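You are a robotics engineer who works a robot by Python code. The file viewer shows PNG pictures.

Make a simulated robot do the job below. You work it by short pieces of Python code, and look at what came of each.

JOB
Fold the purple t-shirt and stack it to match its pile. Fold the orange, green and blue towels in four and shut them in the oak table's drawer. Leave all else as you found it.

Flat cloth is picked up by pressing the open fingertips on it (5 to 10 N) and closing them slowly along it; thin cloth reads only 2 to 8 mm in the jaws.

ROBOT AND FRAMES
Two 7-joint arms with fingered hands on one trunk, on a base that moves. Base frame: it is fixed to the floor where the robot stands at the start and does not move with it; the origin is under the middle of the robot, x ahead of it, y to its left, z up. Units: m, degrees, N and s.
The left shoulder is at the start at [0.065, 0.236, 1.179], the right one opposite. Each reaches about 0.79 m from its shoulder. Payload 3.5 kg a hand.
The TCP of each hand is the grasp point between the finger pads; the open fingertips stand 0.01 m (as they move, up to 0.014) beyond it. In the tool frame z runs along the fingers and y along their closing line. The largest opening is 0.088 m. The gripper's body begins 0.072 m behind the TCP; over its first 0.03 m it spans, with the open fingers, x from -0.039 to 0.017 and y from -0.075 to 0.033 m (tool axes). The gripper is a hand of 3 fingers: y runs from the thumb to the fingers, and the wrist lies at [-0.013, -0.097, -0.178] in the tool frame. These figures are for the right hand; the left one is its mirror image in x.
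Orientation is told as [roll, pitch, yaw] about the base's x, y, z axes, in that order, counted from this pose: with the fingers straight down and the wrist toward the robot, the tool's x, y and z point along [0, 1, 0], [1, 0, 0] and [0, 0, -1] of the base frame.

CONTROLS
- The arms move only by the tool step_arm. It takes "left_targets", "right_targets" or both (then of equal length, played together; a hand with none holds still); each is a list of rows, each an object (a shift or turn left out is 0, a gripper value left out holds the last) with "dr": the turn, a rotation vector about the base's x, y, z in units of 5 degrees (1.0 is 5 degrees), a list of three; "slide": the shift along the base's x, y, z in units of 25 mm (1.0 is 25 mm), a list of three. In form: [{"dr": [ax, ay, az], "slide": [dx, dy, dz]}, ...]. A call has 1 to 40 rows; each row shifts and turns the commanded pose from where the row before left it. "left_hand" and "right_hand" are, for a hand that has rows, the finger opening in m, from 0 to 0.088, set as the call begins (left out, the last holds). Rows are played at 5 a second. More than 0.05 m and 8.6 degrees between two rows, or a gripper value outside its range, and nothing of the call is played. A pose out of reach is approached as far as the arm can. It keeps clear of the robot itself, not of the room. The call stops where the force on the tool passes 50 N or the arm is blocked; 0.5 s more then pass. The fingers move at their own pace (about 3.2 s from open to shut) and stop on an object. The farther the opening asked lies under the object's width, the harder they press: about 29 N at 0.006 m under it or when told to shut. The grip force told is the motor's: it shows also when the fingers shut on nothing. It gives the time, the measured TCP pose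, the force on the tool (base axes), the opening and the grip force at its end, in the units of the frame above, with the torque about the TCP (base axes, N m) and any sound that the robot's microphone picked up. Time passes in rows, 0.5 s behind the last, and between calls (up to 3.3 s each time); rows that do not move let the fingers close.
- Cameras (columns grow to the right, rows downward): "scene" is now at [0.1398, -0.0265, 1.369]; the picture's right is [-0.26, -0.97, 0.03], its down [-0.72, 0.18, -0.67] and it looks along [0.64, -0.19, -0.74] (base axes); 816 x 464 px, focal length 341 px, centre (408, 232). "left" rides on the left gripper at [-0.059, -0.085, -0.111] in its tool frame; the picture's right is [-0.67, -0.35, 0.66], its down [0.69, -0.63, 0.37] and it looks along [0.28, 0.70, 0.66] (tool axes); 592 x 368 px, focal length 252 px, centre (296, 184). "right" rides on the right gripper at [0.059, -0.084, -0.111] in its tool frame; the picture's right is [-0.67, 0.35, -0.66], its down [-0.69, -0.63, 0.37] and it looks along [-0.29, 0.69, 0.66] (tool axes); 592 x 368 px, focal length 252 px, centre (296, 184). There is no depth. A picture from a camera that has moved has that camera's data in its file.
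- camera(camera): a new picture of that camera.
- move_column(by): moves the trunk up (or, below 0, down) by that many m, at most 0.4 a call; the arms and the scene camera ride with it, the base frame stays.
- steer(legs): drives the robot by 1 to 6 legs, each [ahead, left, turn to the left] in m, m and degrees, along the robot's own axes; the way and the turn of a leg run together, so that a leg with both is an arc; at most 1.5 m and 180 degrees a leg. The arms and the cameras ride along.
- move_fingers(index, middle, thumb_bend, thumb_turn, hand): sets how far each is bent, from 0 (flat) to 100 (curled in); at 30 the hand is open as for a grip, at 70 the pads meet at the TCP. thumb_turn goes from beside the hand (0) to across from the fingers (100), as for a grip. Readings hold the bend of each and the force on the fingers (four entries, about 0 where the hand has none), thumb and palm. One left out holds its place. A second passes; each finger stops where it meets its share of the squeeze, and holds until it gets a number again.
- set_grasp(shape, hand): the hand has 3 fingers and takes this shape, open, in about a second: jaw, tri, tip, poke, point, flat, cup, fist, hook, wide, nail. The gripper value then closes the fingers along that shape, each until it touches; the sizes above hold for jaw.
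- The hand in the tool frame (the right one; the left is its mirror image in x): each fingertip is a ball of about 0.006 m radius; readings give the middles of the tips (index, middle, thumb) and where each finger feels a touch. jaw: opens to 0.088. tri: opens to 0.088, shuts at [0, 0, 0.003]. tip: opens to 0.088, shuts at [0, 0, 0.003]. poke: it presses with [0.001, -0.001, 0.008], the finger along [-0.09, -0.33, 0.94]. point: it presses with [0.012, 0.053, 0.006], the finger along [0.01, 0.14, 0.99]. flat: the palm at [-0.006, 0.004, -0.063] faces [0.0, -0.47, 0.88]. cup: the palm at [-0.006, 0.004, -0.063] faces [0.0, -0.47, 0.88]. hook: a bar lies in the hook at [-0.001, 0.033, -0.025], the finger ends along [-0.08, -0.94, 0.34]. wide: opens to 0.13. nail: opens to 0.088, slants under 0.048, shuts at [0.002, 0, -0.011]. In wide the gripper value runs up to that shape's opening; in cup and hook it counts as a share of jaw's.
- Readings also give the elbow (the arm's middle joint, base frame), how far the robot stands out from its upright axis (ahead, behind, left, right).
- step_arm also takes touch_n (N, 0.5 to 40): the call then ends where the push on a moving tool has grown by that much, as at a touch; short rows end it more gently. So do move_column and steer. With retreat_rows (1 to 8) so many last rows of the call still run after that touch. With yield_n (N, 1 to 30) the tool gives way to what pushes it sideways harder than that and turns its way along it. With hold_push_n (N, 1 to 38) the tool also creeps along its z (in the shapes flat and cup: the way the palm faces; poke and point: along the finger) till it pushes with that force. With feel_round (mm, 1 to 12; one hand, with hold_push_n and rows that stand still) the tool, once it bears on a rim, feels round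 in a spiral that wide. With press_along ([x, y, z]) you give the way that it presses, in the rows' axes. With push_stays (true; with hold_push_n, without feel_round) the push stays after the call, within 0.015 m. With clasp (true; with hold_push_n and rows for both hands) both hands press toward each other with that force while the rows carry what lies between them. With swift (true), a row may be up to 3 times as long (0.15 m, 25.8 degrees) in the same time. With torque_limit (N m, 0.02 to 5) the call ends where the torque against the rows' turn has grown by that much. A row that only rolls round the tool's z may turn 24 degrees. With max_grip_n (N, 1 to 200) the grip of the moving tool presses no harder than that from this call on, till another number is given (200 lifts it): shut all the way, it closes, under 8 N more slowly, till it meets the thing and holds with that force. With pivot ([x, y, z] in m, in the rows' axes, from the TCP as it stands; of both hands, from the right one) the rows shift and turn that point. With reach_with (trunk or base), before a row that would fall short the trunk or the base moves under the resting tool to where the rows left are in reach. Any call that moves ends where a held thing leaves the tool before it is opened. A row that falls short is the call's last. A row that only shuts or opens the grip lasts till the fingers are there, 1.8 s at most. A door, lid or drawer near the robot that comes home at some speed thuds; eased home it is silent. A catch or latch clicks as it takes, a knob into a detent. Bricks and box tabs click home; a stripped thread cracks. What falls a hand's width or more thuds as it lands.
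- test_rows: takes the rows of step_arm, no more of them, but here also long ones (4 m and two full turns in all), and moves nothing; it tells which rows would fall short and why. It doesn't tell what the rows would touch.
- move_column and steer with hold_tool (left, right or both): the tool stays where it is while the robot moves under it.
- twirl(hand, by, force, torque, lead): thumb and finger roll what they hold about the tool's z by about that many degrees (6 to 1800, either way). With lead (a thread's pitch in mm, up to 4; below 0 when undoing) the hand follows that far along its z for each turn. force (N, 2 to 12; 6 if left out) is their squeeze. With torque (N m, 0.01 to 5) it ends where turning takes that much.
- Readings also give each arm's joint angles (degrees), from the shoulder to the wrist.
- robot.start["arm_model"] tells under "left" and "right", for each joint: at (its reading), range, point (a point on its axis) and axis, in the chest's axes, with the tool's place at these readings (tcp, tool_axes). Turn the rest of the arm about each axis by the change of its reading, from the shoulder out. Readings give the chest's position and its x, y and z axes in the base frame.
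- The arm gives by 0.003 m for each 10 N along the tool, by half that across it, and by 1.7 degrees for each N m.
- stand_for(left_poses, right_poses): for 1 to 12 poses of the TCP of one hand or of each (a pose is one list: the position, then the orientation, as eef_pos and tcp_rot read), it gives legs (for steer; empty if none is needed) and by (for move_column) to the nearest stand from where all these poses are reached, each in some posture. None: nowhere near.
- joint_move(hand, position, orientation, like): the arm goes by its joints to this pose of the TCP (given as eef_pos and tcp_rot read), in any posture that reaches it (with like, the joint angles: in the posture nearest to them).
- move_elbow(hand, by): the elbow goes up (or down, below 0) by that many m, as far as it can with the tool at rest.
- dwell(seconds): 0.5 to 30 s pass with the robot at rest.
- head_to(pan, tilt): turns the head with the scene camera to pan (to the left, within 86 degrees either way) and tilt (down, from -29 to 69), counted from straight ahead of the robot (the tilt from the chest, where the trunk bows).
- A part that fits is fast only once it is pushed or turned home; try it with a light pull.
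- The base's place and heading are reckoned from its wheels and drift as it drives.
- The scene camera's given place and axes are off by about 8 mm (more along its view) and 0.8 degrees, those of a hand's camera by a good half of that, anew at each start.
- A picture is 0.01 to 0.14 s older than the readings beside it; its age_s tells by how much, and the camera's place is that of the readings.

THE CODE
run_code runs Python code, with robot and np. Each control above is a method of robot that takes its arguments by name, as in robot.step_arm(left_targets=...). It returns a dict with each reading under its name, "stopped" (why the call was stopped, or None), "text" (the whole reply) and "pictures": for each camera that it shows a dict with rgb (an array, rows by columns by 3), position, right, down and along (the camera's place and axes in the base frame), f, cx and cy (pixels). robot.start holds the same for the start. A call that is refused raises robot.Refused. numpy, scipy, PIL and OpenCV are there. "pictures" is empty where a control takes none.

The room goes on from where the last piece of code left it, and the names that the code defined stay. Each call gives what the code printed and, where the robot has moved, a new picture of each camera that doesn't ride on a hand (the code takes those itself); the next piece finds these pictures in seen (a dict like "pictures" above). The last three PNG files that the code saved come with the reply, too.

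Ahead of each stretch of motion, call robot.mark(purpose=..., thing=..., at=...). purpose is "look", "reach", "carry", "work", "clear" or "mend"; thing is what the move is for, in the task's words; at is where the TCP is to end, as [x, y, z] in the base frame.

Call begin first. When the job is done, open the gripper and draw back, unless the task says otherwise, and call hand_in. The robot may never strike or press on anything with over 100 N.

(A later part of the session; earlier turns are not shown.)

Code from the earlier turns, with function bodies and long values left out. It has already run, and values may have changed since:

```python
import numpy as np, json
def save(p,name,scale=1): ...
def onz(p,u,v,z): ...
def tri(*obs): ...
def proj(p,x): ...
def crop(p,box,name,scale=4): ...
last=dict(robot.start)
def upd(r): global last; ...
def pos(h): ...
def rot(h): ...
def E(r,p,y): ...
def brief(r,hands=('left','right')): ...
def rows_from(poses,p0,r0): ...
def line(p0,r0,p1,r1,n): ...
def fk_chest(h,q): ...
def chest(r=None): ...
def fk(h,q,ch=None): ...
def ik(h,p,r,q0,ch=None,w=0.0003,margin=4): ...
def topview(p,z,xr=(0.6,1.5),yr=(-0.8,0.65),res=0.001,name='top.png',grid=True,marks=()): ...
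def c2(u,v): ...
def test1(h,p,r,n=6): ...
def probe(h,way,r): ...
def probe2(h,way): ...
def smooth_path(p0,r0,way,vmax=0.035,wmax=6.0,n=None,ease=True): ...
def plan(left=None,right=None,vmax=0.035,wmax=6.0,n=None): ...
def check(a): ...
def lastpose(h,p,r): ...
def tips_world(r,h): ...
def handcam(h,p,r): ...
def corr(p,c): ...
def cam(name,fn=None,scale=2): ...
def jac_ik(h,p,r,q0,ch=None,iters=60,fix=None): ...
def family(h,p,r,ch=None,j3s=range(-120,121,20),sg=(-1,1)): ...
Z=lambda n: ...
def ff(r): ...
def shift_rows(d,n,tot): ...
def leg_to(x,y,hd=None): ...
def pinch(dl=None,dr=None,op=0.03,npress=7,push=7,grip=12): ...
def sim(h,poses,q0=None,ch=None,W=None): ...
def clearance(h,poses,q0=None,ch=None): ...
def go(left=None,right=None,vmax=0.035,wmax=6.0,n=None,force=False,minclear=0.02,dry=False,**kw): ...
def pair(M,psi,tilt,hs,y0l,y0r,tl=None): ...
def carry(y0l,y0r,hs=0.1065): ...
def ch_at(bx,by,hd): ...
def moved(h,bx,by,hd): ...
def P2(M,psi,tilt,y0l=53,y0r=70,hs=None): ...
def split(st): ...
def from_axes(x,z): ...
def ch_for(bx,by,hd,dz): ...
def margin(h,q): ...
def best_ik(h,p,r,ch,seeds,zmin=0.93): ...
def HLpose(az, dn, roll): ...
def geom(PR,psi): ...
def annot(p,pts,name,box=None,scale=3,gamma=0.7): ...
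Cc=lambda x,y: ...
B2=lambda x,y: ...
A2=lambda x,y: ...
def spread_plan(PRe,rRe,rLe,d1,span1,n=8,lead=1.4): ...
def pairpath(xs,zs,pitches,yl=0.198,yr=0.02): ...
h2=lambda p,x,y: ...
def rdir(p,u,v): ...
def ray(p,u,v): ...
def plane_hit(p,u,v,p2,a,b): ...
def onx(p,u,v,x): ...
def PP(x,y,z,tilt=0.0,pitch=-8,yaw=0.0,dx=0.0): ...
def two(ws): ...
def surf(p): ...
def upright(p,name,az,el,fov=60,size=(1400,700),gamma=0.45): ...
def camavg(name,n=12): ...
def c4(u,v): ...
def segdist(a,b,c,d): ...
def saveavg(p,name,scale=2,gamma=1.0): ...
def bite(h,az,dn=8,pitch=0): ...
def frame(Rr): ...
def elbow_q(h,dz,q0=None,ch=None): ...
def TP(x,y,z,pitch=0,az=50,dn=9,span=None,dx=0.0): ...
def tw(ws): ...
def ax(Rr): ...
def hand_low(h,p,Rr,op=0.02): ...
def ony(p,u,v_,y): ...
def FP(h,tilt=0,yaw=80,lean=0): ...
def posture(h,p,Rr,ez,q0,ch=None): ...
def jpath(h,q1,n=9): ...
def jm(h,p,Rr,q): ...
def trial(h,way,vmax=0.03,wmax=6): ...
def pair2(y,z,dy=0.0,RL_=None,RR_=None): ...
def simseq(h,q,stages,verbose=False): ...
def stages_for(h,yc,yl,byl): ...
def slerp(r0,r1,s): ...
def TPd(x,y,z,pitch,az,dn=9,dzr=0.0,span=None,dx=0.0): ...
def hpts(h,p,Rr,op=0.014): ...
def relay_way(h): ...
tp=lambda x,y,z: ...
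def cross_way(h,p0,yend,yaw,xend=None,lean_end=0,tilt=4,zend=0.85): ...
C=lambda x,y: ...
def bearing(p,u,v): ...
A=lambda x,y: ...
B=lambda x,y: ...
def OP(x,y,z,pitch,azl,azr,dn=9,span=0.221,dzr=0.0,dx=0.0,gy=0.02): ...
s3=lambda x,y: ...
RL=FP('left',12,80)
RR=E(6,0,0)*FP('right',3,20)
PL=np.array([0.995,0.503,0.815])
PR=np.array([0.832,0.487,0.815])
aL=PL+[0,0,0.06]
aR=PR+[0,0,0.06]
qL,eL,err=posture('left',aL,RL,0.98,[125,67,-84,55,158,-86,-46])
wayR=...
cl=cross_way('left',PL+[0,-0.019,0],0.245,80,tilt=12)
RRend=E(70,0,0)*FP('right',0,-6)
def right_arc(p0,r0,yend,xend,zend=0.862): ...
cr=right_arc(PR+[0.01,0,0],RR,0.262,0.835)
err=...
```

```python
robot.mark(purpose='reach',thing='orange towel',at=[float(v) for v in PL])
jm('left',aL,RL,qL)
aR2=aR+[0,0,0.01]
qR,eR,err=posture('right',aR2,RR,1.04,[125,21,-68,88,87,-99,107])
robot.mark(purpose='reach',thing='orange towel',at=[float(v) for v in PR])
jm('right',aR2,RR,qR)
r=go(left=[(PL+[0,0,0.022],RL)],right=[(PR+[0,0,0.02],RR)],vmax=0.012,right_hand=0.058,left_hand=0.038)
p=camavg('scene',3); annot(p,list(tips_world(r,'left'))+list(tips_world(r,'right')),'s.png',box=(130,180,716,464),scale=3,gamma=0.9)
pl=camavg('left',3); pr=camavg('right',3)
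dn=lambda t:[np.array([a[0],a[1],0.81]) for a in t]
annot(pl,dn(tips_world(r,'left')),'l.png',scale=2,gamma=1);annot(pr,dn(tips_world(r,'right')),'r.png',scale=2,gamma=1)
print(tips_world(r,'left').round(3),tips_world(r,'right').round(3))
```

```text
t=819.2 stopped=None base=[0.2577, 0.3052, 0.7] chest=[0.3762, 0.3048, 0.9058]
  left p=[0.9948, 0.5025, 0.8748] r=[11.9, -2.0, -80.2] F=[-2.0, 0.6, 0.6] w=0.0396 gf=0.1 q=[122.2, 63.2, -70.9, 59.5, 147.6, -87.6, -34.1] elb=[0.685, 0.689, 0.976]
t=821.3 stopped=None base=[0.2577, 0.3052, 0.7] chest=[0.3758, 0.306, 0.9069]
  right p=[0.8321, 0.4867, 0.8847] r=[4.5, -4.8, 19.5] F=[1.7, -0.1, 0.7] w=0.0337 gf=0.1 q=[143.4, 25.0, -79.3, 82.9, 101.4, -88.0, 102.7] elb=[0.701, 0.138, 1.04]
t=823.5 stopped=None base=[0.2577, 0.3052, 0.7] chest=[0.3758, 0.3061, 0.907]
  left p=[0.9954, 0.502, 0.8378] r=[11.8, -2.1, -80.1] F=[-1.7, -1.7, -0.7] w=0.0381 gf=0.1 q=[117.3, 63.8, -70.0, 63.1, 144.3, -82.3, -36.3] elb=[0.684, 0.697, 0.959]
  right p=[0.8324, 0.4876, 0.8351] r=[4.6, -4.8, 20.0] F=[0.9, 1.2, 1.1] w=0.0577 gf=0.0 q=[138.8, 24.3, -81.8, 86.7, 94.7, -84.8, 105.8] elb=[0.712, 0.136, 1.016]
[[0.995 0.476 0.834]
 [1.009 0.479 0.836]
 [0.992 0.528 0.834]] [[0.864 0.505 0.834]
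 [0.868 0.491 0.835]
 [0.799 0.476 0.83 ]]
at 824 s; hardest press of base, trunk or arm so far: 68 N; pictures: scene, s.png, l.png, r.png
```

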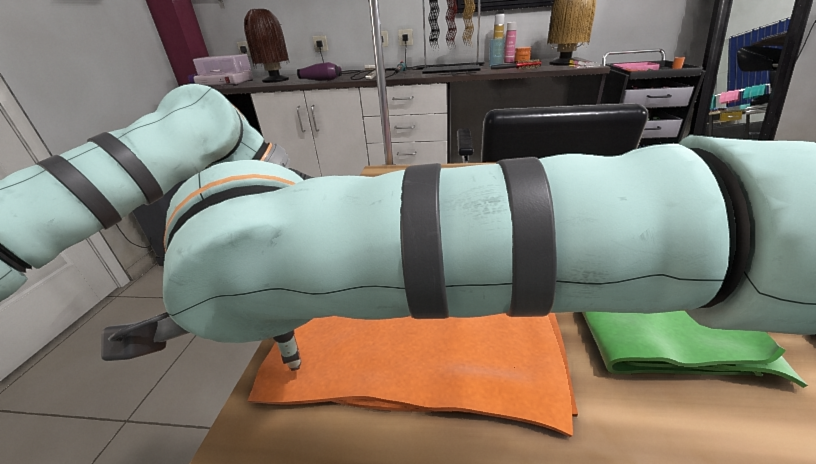

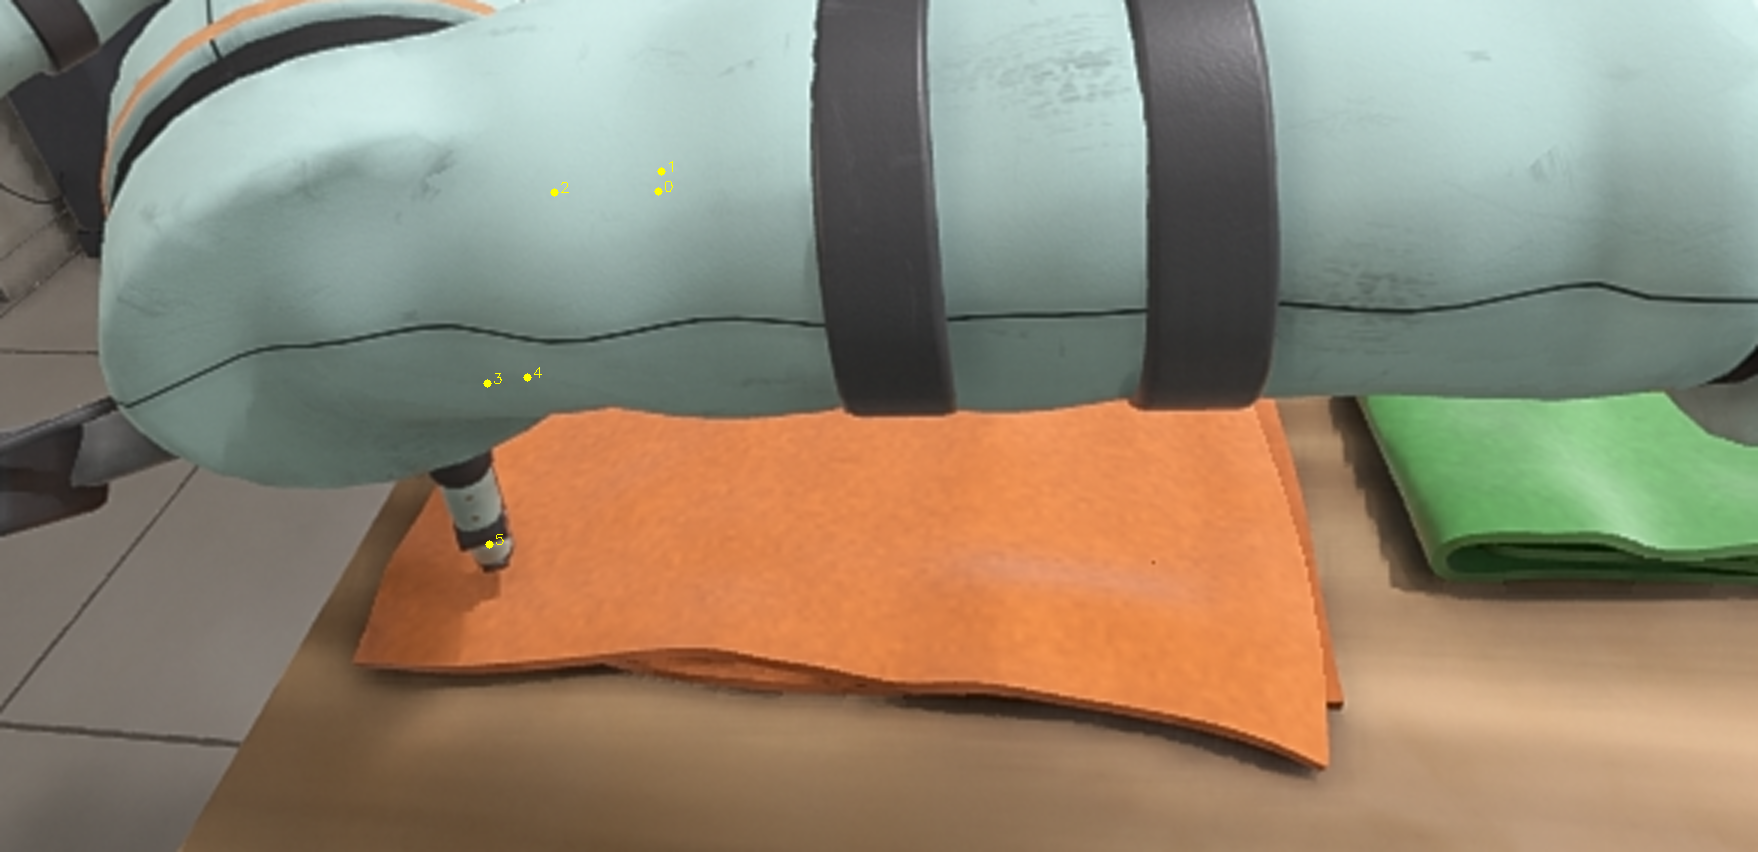

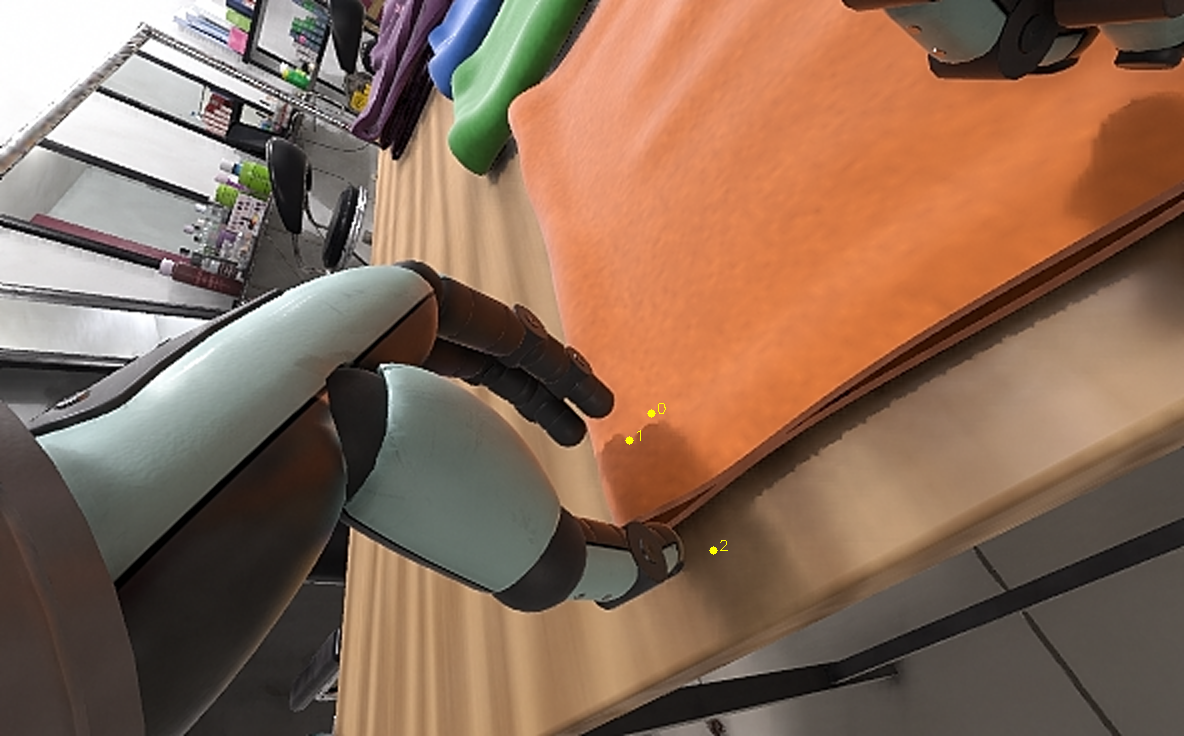

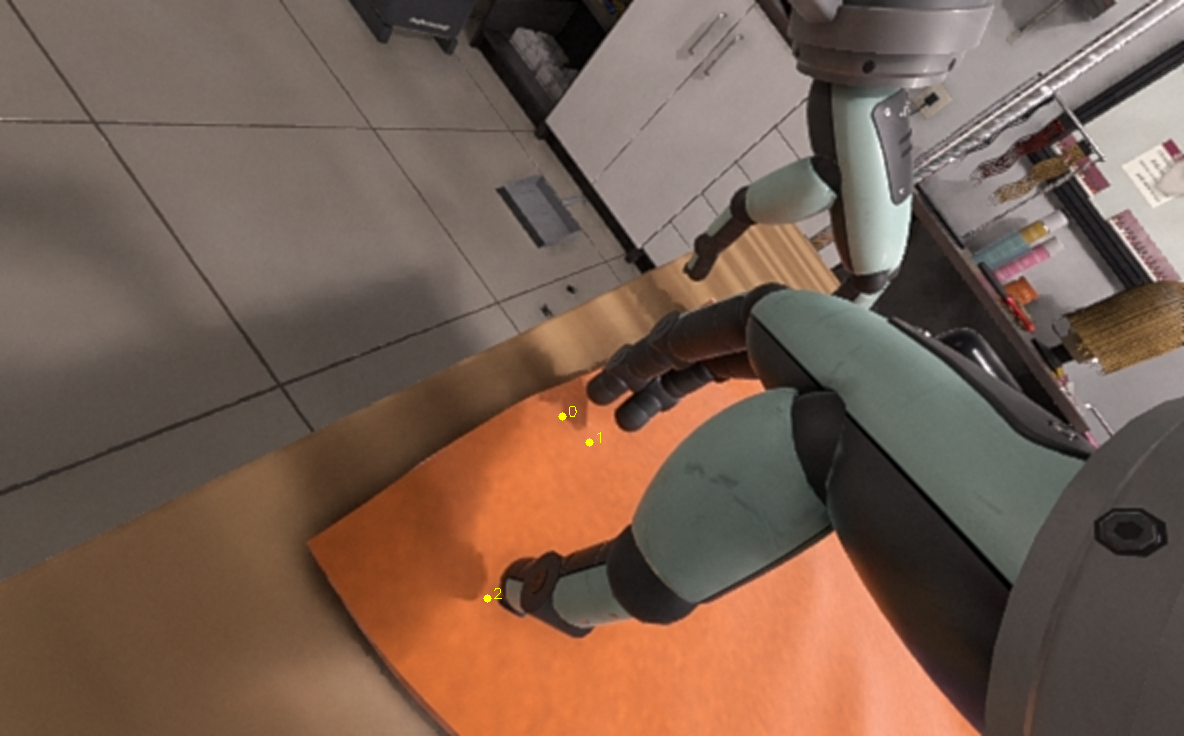

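```python
RR=E(6,0,0)*FP('right',0,20)
PL=np.array([0.991,0.502,0.815]);PR=np.array([0.831,0.487,0.818])
robot.mark(purpose='reach',thing='orange towel',at=[float(v) for v in PR])
r=go(left=[(PL,RL)],right=[(PR,RR)],n=4)
r=upd(robot.step_arm(left_targets=Z(7),right_targets=Z(7),hold_push_n=9));brief(r)
print(tips_world(r,'left').round(3),tips_world(r,'right').round(3),r['left_finger forces'],r['right_finger forces'])
```

```text
t=824.7 stopped=None base=[0.2577, 0.3053, 0.7] chest=[0.3757, 0.3062, 0.9071]
  left p=[0.9905, 0.5023, 0.8158] r=[11.9, -2.2, -80.6] F=[-1.8, -0.1, 2.4] w=0.0381 gf=0.1 q=[114.1, 65.0, -69.3, 66.6, 142.6, -79.1, -37.6] elb=[0.68, 0.705, 0.948]
  right p=[0.8308, 0.4872, 0.8185] r=[5.6, -1.9, 19.9] F=[0.2, 1.5, 2.1] w=0.0577 gf=0.1 q=[136.9, 23.9, -81.8, 85.9, 95.7, -83.8, 104.8] elb=[0.715, 0.136, 1.005]
t=826.7 stopped=None base=[0.2577, 0.3052, 0.7] chest=[0.3742, 0.3057, 0.9072]
  left p=[0.9908, 0.5012, 0.8132] r=[11.9, -2.6, -80.7] F=[-4.4, -0.5, 7.9] w=0.0381 gf=0.0 q=[113.4, 64.6, -68.9, 66.0, 142.7, -78.8, -38.4] elb=[0.681, 0.704, 0.945]
  right p=[0.8317, 0.487, 0.815] r=[5.6, -2.0, 19.8] F=[3.9, 2.1, 6.2] w=0.0314 gf=4.0 q=[136.4, 23.7, -82.0, 85.6, 95.0, -83.5, 104.7] elb=[0.716, 0.137, 1.002]
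[[0.99  0.477 0.811]
 [1.004 0.478 0.813]
 [0.987 0.527 0.81 ]] [[0.847 0.498 0.815]
 [0.858 0.487 0.812]
 [0.819 0.483 0.813]] [0.0, 0.0, 0.0, 0.1, 0.0, 0.0] [0.0, 0.0, 0.0, 0.0, 0.0, 0.1]
at 827 s; hardest press of base, trunk or arm so far: 68 N; pictures: scene
```

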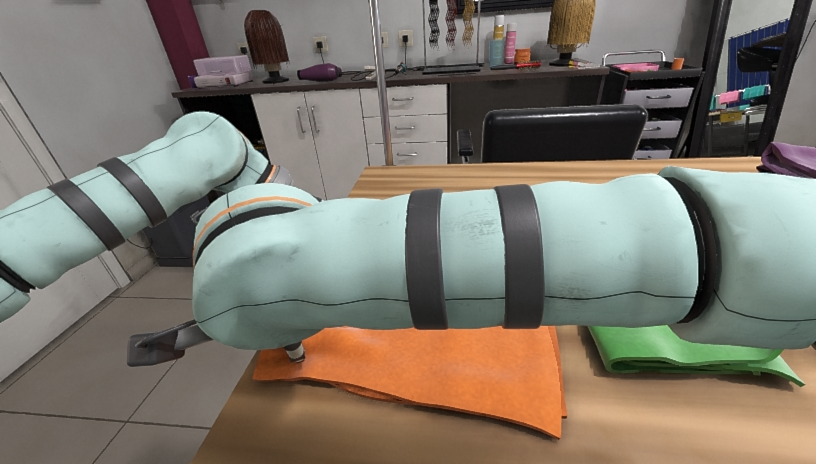

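```python
print(r['text'])
p=camavg('scene',3); annot(p,[],'s.png',box=(130,260,716,464),scale=3,gamma=0.9)
pl=camavg('left',3); pr=camavg('right',3)
saveavg(pl,'l.png');saveavg(pr,'r.png')
r2=robot.camera(camera='right');print(r2['text'][:1500])
```

```text
time_s: 826.7
left_eef_pos: [0.9908, 0.5012, 0.8132]
left_tcp_rot: [11.9, -2.6, -80.7]
left_ft_force: [-4.4, -0.5, 7.9]
left_mean force: [-1.99, 0.11, 6.53]
left_wrist_torque: [0.02, -0.3, 0.13]
left_grip_width: 0.0381
left_finger_force: 0.0
left_shape: jaw
left_bend: [53.0, 53.0, 53.0, 100.0]
left_finger forces: [0.0, 0.0, 0.0, 0.1, 0.0, 0.0]
left_fingertips: [[-0.0057, 0.0239, 0.0025], [0.009, 0.025, 0.0033], [0.0002, -0.026, 0.0026]]
left_joint angles: [113.4, 64.6, -68.9, 66.0, 142.7, -78.8, -38.4]
left_elbow: [0.681, 0.704, 0.945]
right_eef_pos: [0.8317, 0.487, 0.815]
right_tcp_rot: [5.6, -2.0, 19.8]
right_ft_force: [3.9, 2.1, 6.2]
right_mean force: [0.89, 1.43, 6.56]
right_wrist_torque: [-0.1, 0.03, -0.07]
right_grip_width: 0.0314
right_finger_force: 4.0
right_shape: jaw
right_bend: [60.0, 53.0, 60.0, 100.0]
right_finger forces: [0.0, 0.0, 0.0, 0.0, 0.0, 0.1]
right_fingertips: [[0.0049, 0.0182, 0.0016], [-0.009, 0.025, 0.0031], [0.0006, -0.0135, 0.0019]]
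right_joint angles: [136.4, 23.7, -82.0, 85.6, 95.0, -83.5, 104.7]
right_elbow: [0.716, 0.137, 1.002]
left joints allow a turn about the tool's z of: [40.0, -180.0]
right joints allow a turn about the tool's z of: [30.0, -110.0]
trunk travel left (down, up): [-0.018, 0.437]
robot x, y, heading: [0.2577, 0.3052, 0.7]
stands out: [0.76, 0.26, 0.46, 0.3]
chest position: [0.3742, 0.3057, 0.9072]
chest axes: [[0.8774, 0.0051, -0.4797], [-0.0063, 1.0, -0.0009], [0.4797, 0.0038, 0.8774]]
head pan, tilt: [7.9, 2.9]
hardest press of base, trunk or arm so far: 68 N
stops so far: 1
taken
at 827 s; hardest press of base, trunk or arm so far: 68 N; pictures: s.png, l.png, r.png
```

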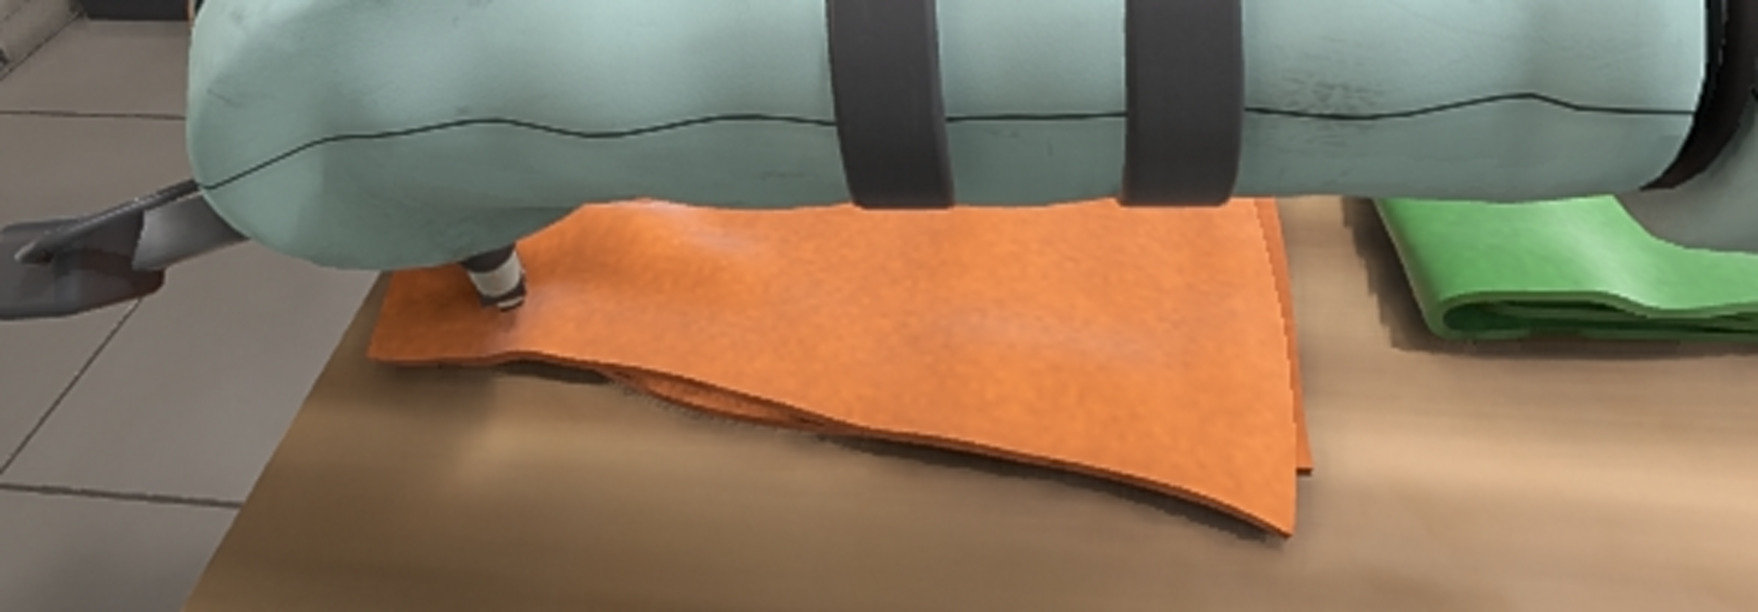

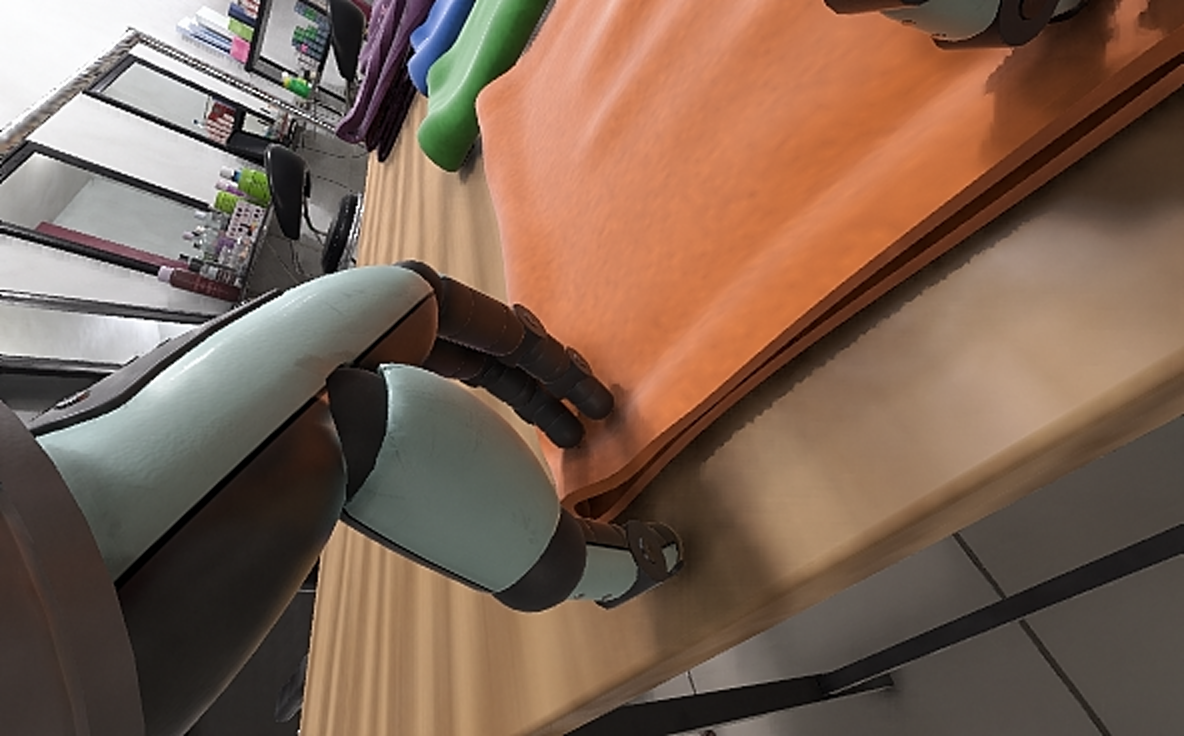

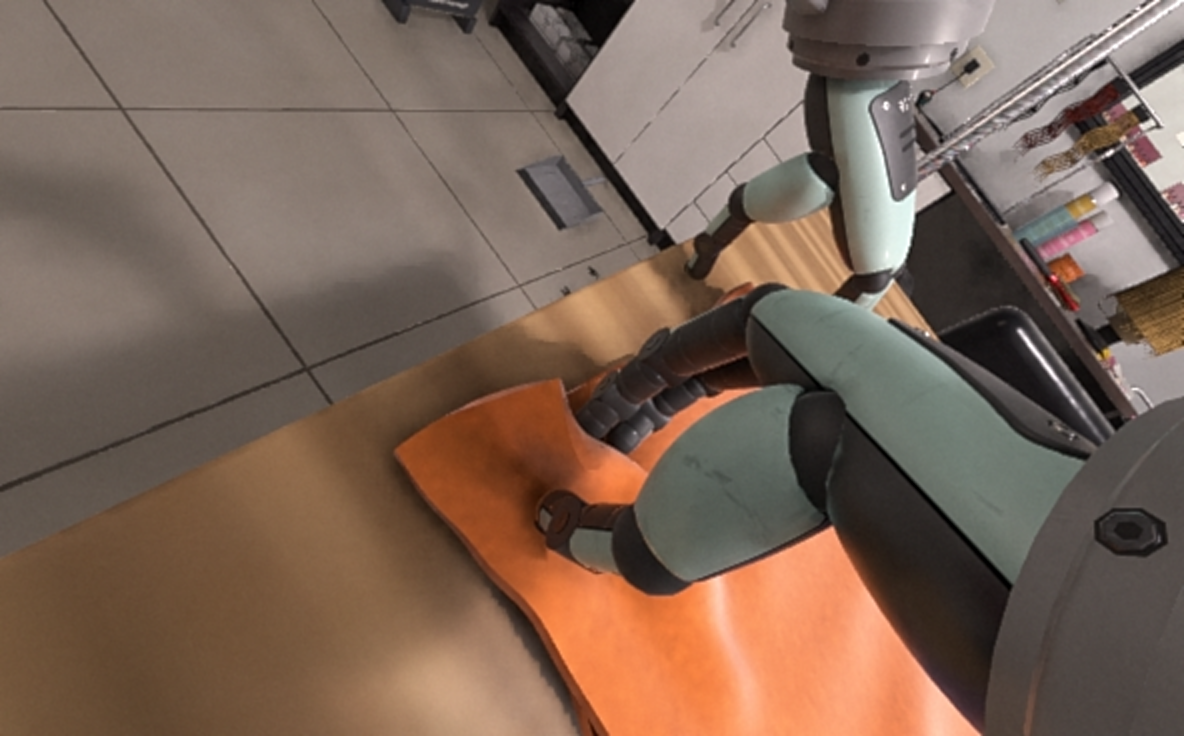

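```python
robot.mark(purpose='work',thing='orange towel',at=[float(v) for v in PR])
r=upd(robot.step_arm(left_targets=shift_rows([0,-0.019,0],7,10),right_targets=shift_rows([0.004,0.0015,0],6,10),left_hand=0,right_hand=0,hold_push_n=9,max_grip_n=15));brief(r)
print(r['left_fingertips'],r['right_fingertips'])
r=go(left=[(pos('left')+[0,-0.008,0.035],RL)],right=[(pos('right')+[0,-0.008,0.035],RR)],n=5)
print(r['left_fingertips'],r['right_fingertips'])
p=camavg('scene',3); annot(p,[],'s.png',box=(130,220,716,464),scale=3,gamma=0.9)
pl=camavg('left',3); pr=camavg('right',3)
saveavg(pl,'l.png');saveavg(pr,'r.png')
```

```text
t=829.4 stopped=None base=[0.2577, 0.3052, 0.7] chest=[0.3738, 0.3053, 0.9073]
  left p=[0.9903, 0.4817, 0.8138] r=[11.9, -2.3, -80.6] F=[-4.9, -1.7, 8.0] w=0.0 gf=14.6 q=[114.2, 62.9, -69.3, 66.9, 140.8, -77.6, -36.1] elb=[0.687, 0.696, 0.945]
  right p=[0.8357, 0.4877, 0.8147] r=[5.5, -2.3, 19.9] F=[4.5, 2.2, 9.3] w=0.0144 gf=14.7 q=[136.1, 23.4, -81.9, 84.7, 94.4, -83.2, 104.0] elb=[0.717, 0.138, 1.0]
[[-0.0036, 0.0005, 0.0028], [0.0111, 0.0004, 0.003], [0.0012, -0.012, 0.0015]] [[0.0052, 0.0102, 0.0019], [-0.0103, 0.0142, 0.0031], [0.0026, -0.0069, -0.0002]]
t=831.4 stopped=None base=[0.2577, 0.3052, 0.7] chest=[0.3759, 0.3061, 0.907]
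  left p=[0.9913, 0.4755, 0.8451] r=[11.7, -2.2, -80.1] F=[-2.2, -0.1, 0.3] w=0.0 gf=14.6 q=[118.0, 62.1, -68.9, 65.2, 141.8, -81.5, -32.2] elb=[0.689, 0.688, 0.961]
  right p=[0.8345, 0.4805, 0.8443] r=[5.6, -1.9, 19.9] F=[1.0, -0.4, 0.0] w=0.0085 gf=15.2 q=[138.6, 25.5, -80.1, 85.1, 99.0, -85.6, 102.7] elb=[0.713, 0.13, 1.017]
[[-0.006, -0.0006, 0.0022], [0.0096, -0.0015, 0.0041], [-0.0009, -0.0123, 0.0031]] [[0.0055, 0.0094, 0.0022], [-0.0092, 0.0095, 0.0026], [0.0024, -0.0068, 0.0014]]
at 831 s; hardest press of base, trunk or arm so far: 68 N; pictures: scene, s.png, l.png, r.png
```

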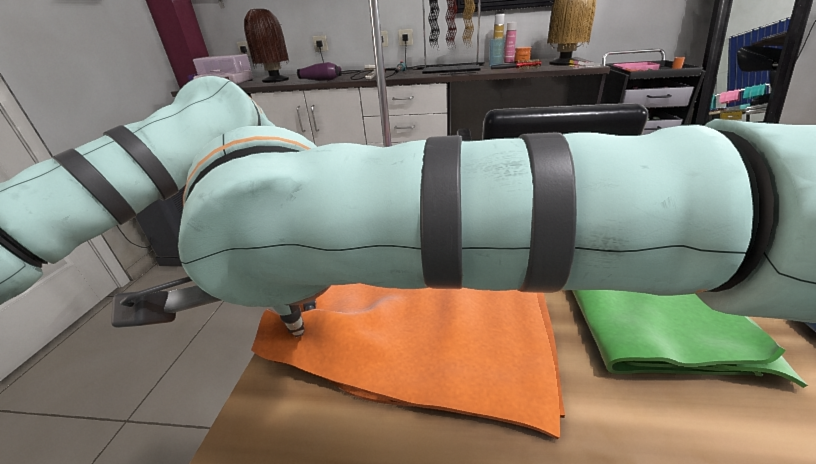

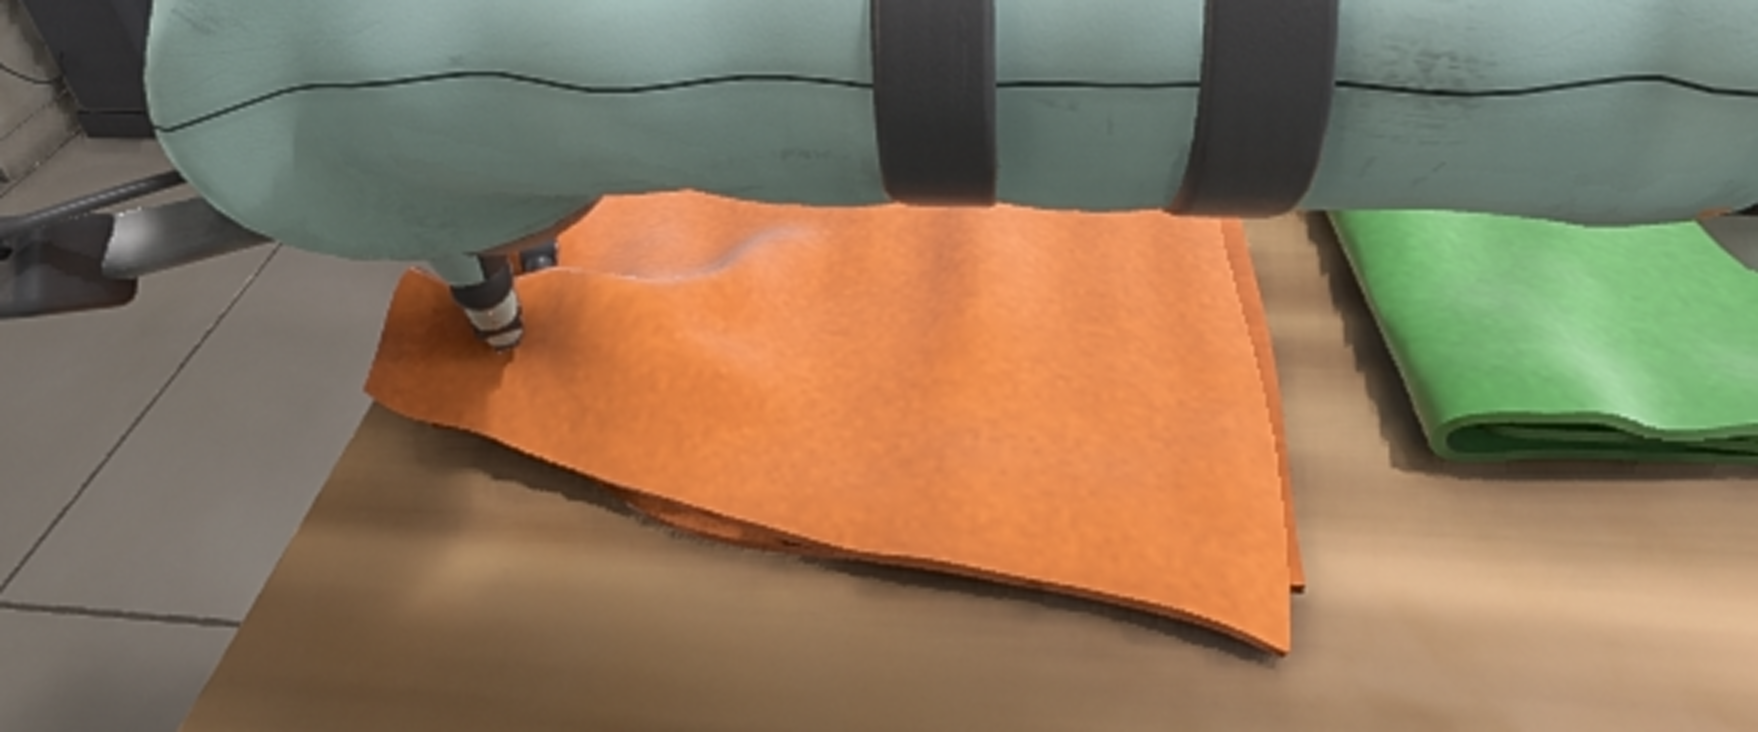

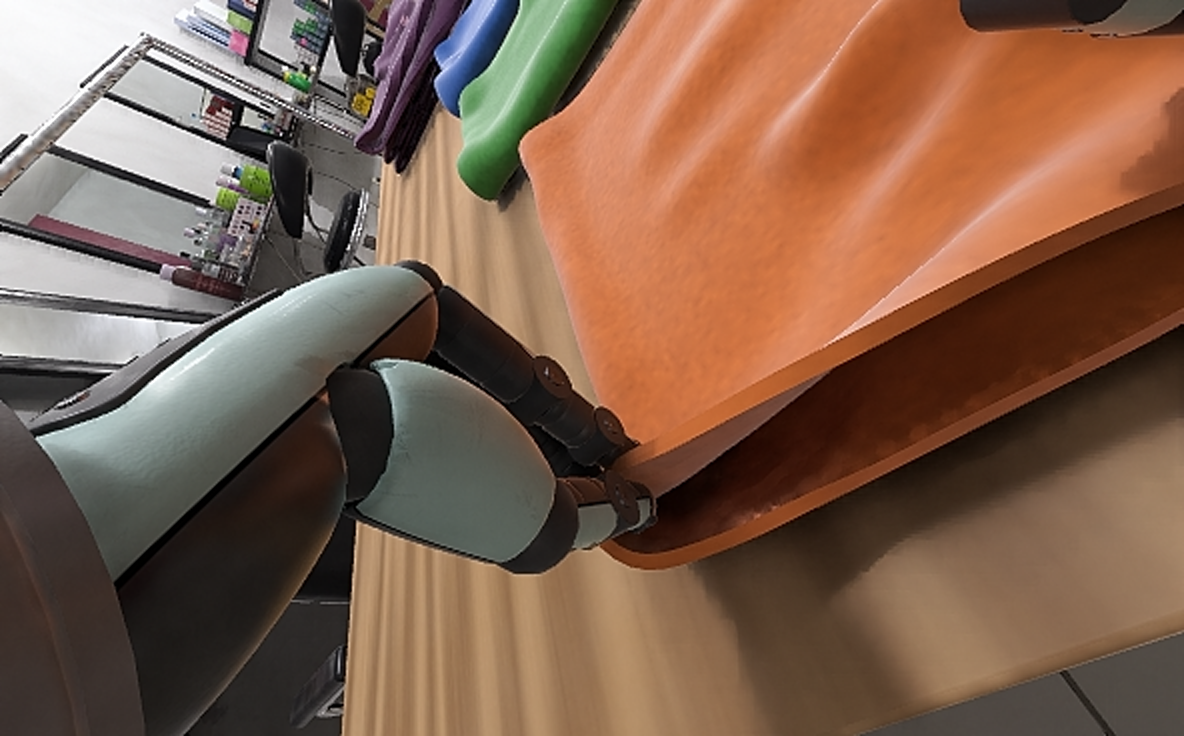

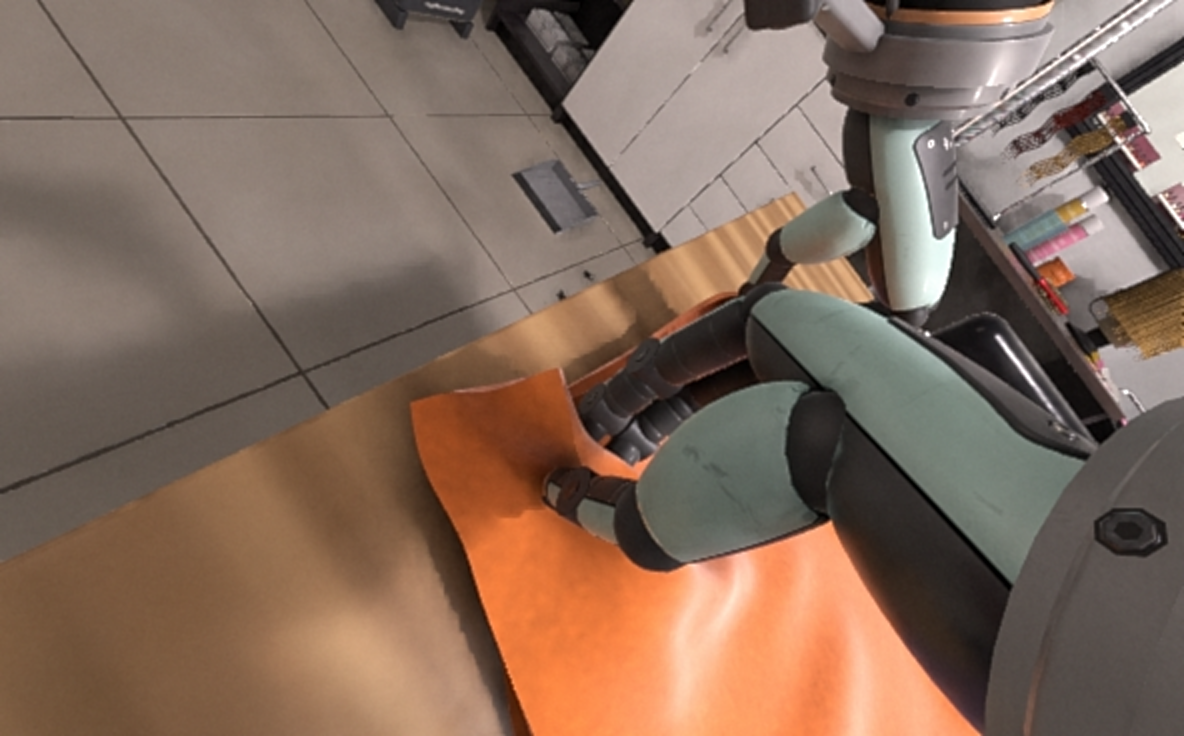

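```python
cl=cross_way('left',np.array([0.991,0.483,0]),0.245,80,tilt=12,xend=0.99)
cr=right_arc(np.array([0.834,0.487,0]),RR,0.26,0.83)
robot.mark(purpose='work',thing='orange towel',at=[float(v) for v in cr[-1][0]])
go(left=cl[1:4],right=cr[1:4],vmax=0.016,wmax=5,dry=True)
r=go(left=cl[1:4],right=cr[1:4],vmax=0.016,wmax=5)
p=camavg('scene',3); saveavg(p,'s.png')
pl=camavg('left',3); pr=camavg('right',3)
saveavg(pl,'l.png');saveavg(pr,'r.png')
```

```text
clear left 0.125 (16, np.float64(0.0)) end q [131.  36. -74.  50. 136. -78. -20.] elbow [0.727 0.553 0.989] maxerr 0.0003
clear right 0.081 (16, np.float64(0.0)) end q [108.  75. -61. 126.  75. -48. 129.] elbow [ 0.655 -0.132  0.945] maxerr 0.0002
rows 17 ok True
t=835.9 stopped=None base=[0.2577, 0.3052, 0.7] chest=[0.3764, 0.3043, 0.9057]
  left p=[0.9909, 0.2861, 0.8877] r=[11.7, -1.6, -80.2] F=[-2.8, 1.3, 1.8] w=0.0 gf=14.8 q=[130.9, 36.8, -72.9, 50.1, 135.8, -79.4, -19.4] elb=[0.723, 0.551, 0.992]
  right p=[0.8308, 0.3015, 0.8914] r=[58.9, 2.5, 0.9] F=[1.0, 1.7, -0.7] w=0.0078 gf=15.0 q=[109.7, 74.3, -60.9, 126.5, 75.7, -49.2, 130.7] elb=[0.654, -0.132, 0.946]
at 836 s; hardest press of base, trunk or arm so far: 68 N; pictures: scene, s.png, l.png, r.png
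```

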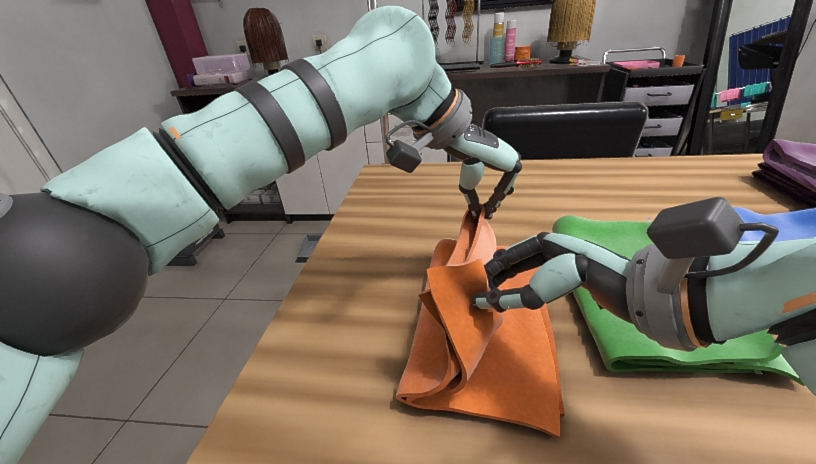

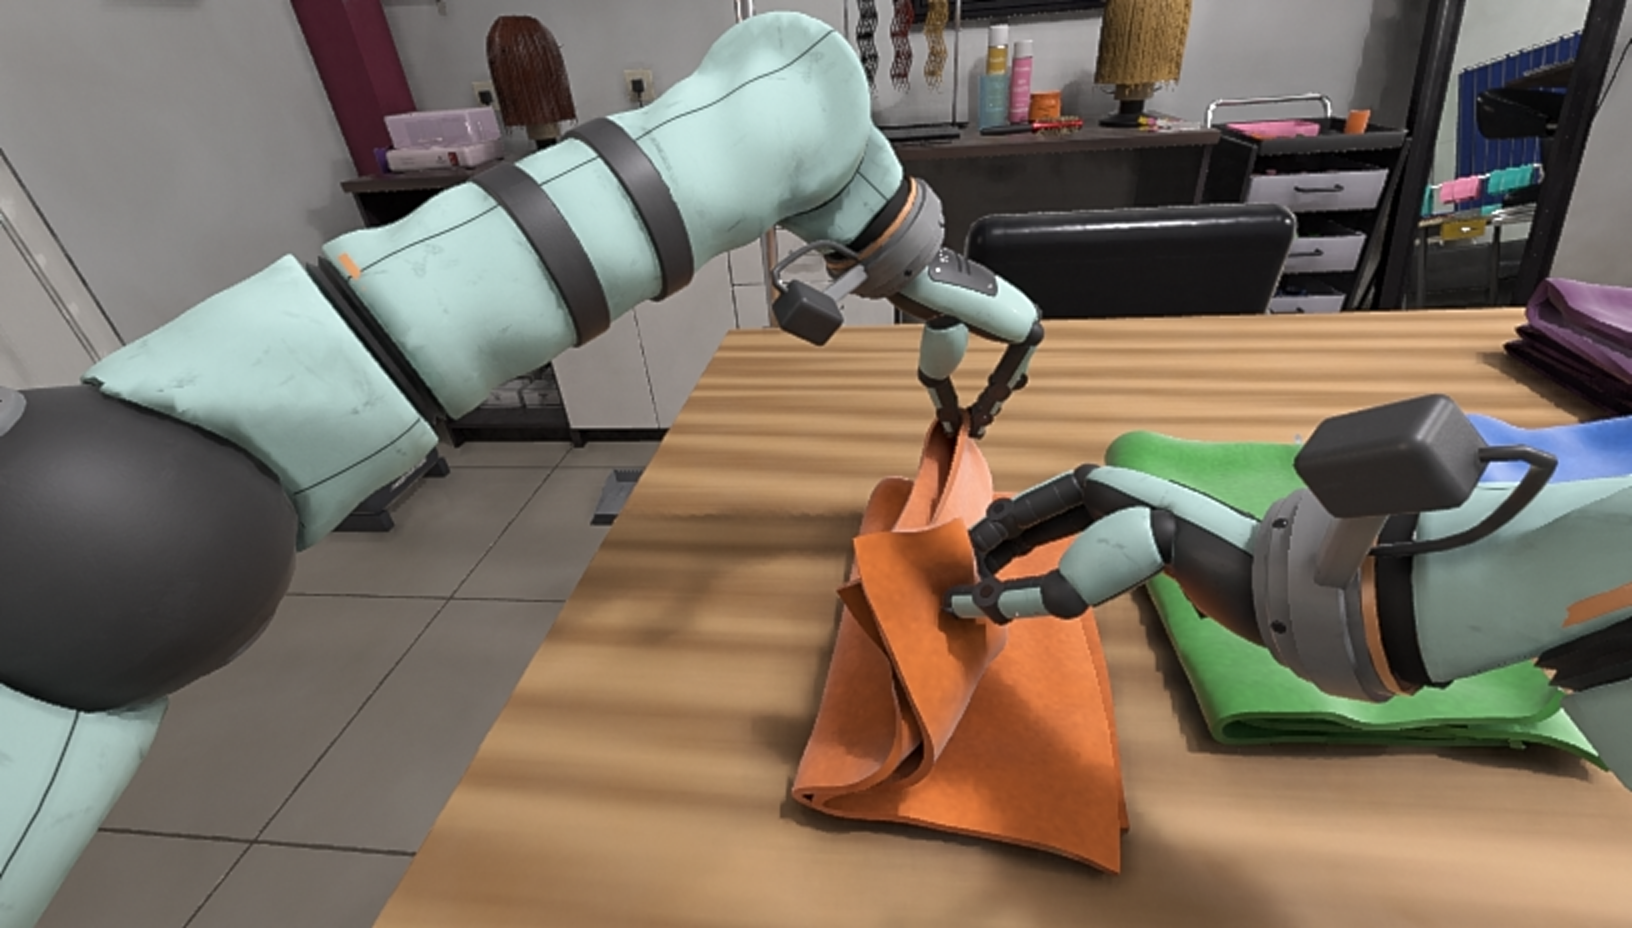

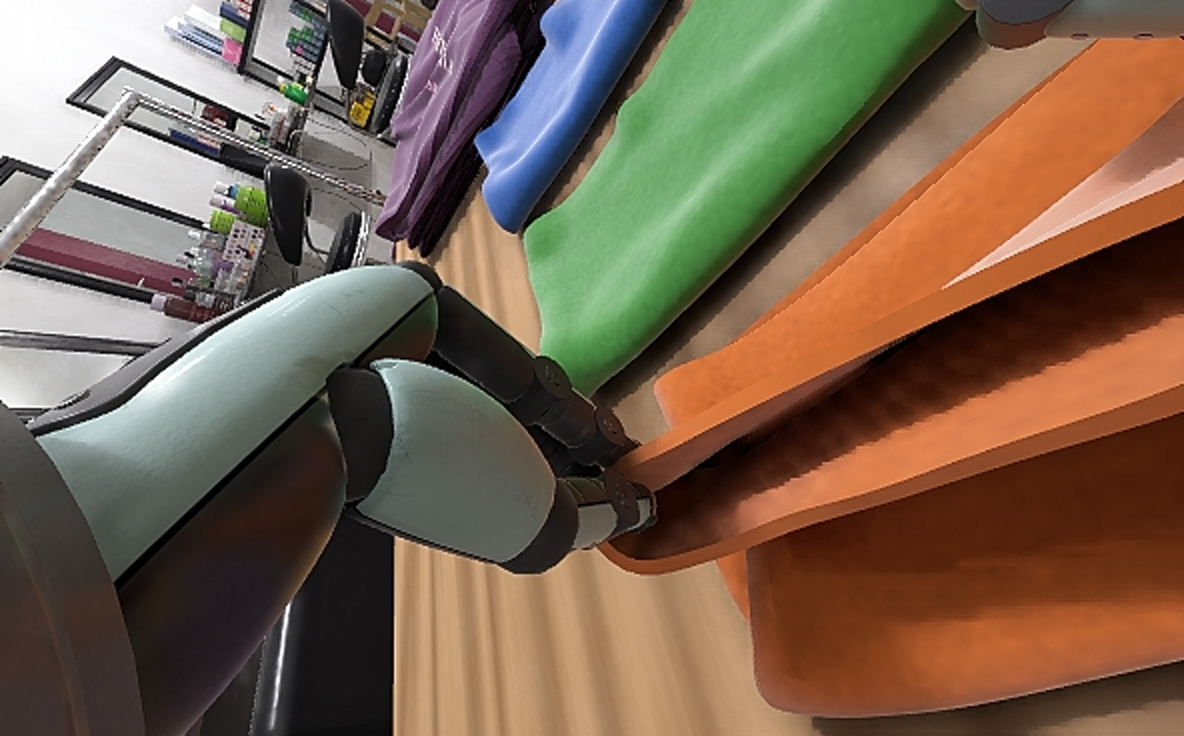

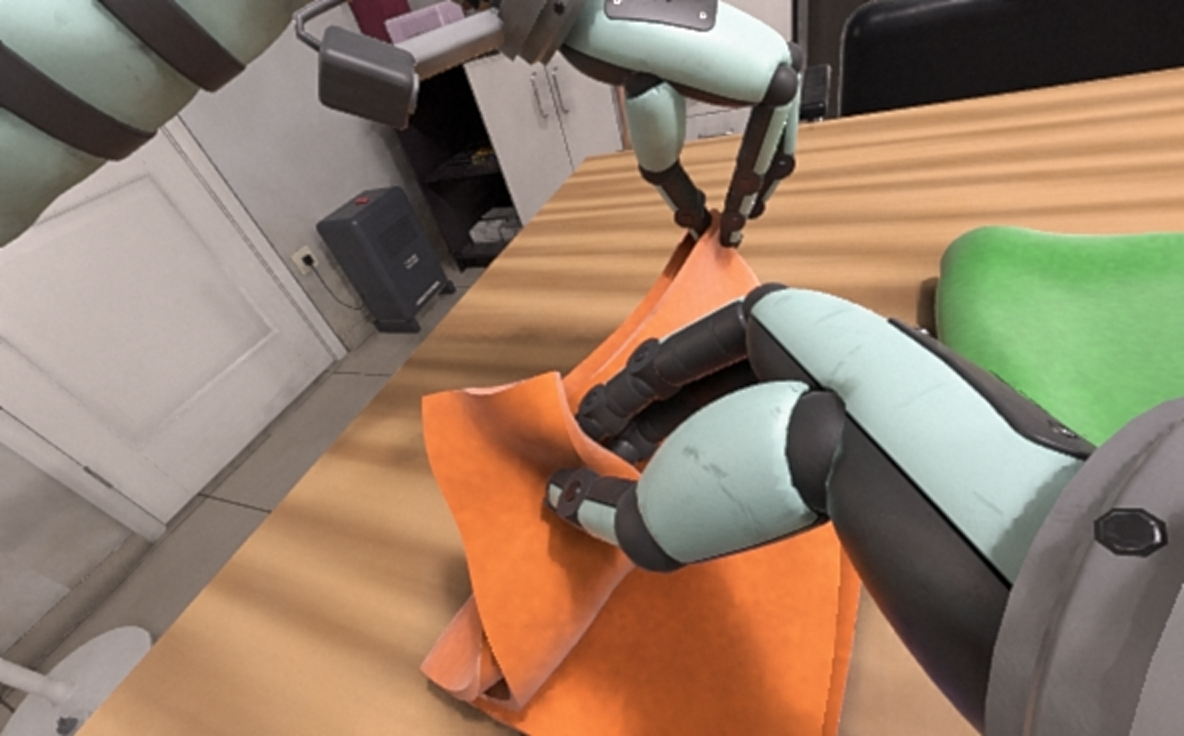

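```python
print('spine near',tri(h2(p,793,795),h2(pr,421,668)),'far',tri(h2(p,875,485),h2(pl,770,700)))
eL=np.array([0.99,0.238,0.853]);eR=np.array([0.83,0.254,0.864])
robot.mark(purpose='work',thing='orange towel',at=[float(v) for v in eR])
r=go(left=[(eL,FP('left',12,80))],right=[(eR,RRend)],vmax=0.011,wmax=3)
p=camavg('scene',3); annot(p,[],'s.png',box=(300,150,760,464),scale=3,gamma=0.9)
pl=camavg('left',3); pr=camavg('right',3)
saveavg(pl,'l.png');saveavg(pr,'r.png')
```

```text
spine near (array([0.7809, 0.3732, 0.8155]), [0.001, 0.001]) far (array([1.0114, 0.3485, 0.8265]), [0.0021, 0.0021])
t=838.1 stopped=None base=[0.2577, 0.3052, 0.7] chest=[0.3761, 0.304, 0.9062]
  left p=[0.9895, 0.2378, 0.8534] r=[12.1, -2.0, -80.2] F=[-2.0, 0.8, 0.6] w=0.0 gf=15.6 q=[130.0, 30.4, -76.0, 47.7, 132.8, -72.1, -20.3] elb=[0.726, 0.519, 0.979]
  right p=[0.83, 0.2536, 0.8635] r=[69.9, 6.0, -1.8] F=[1.9, 2.6, -1.1] w=0.0078 gf=15.3 q=[92.6, 83.4, -54.8, 131.1, 61.4, -33.4, 136.9] elb=[0.608, -0.175, 0.918]
at 838 s; hardest press of base, trunk or arm so far: 68 N; pictures: scene, s.png, l.png, r.png
```

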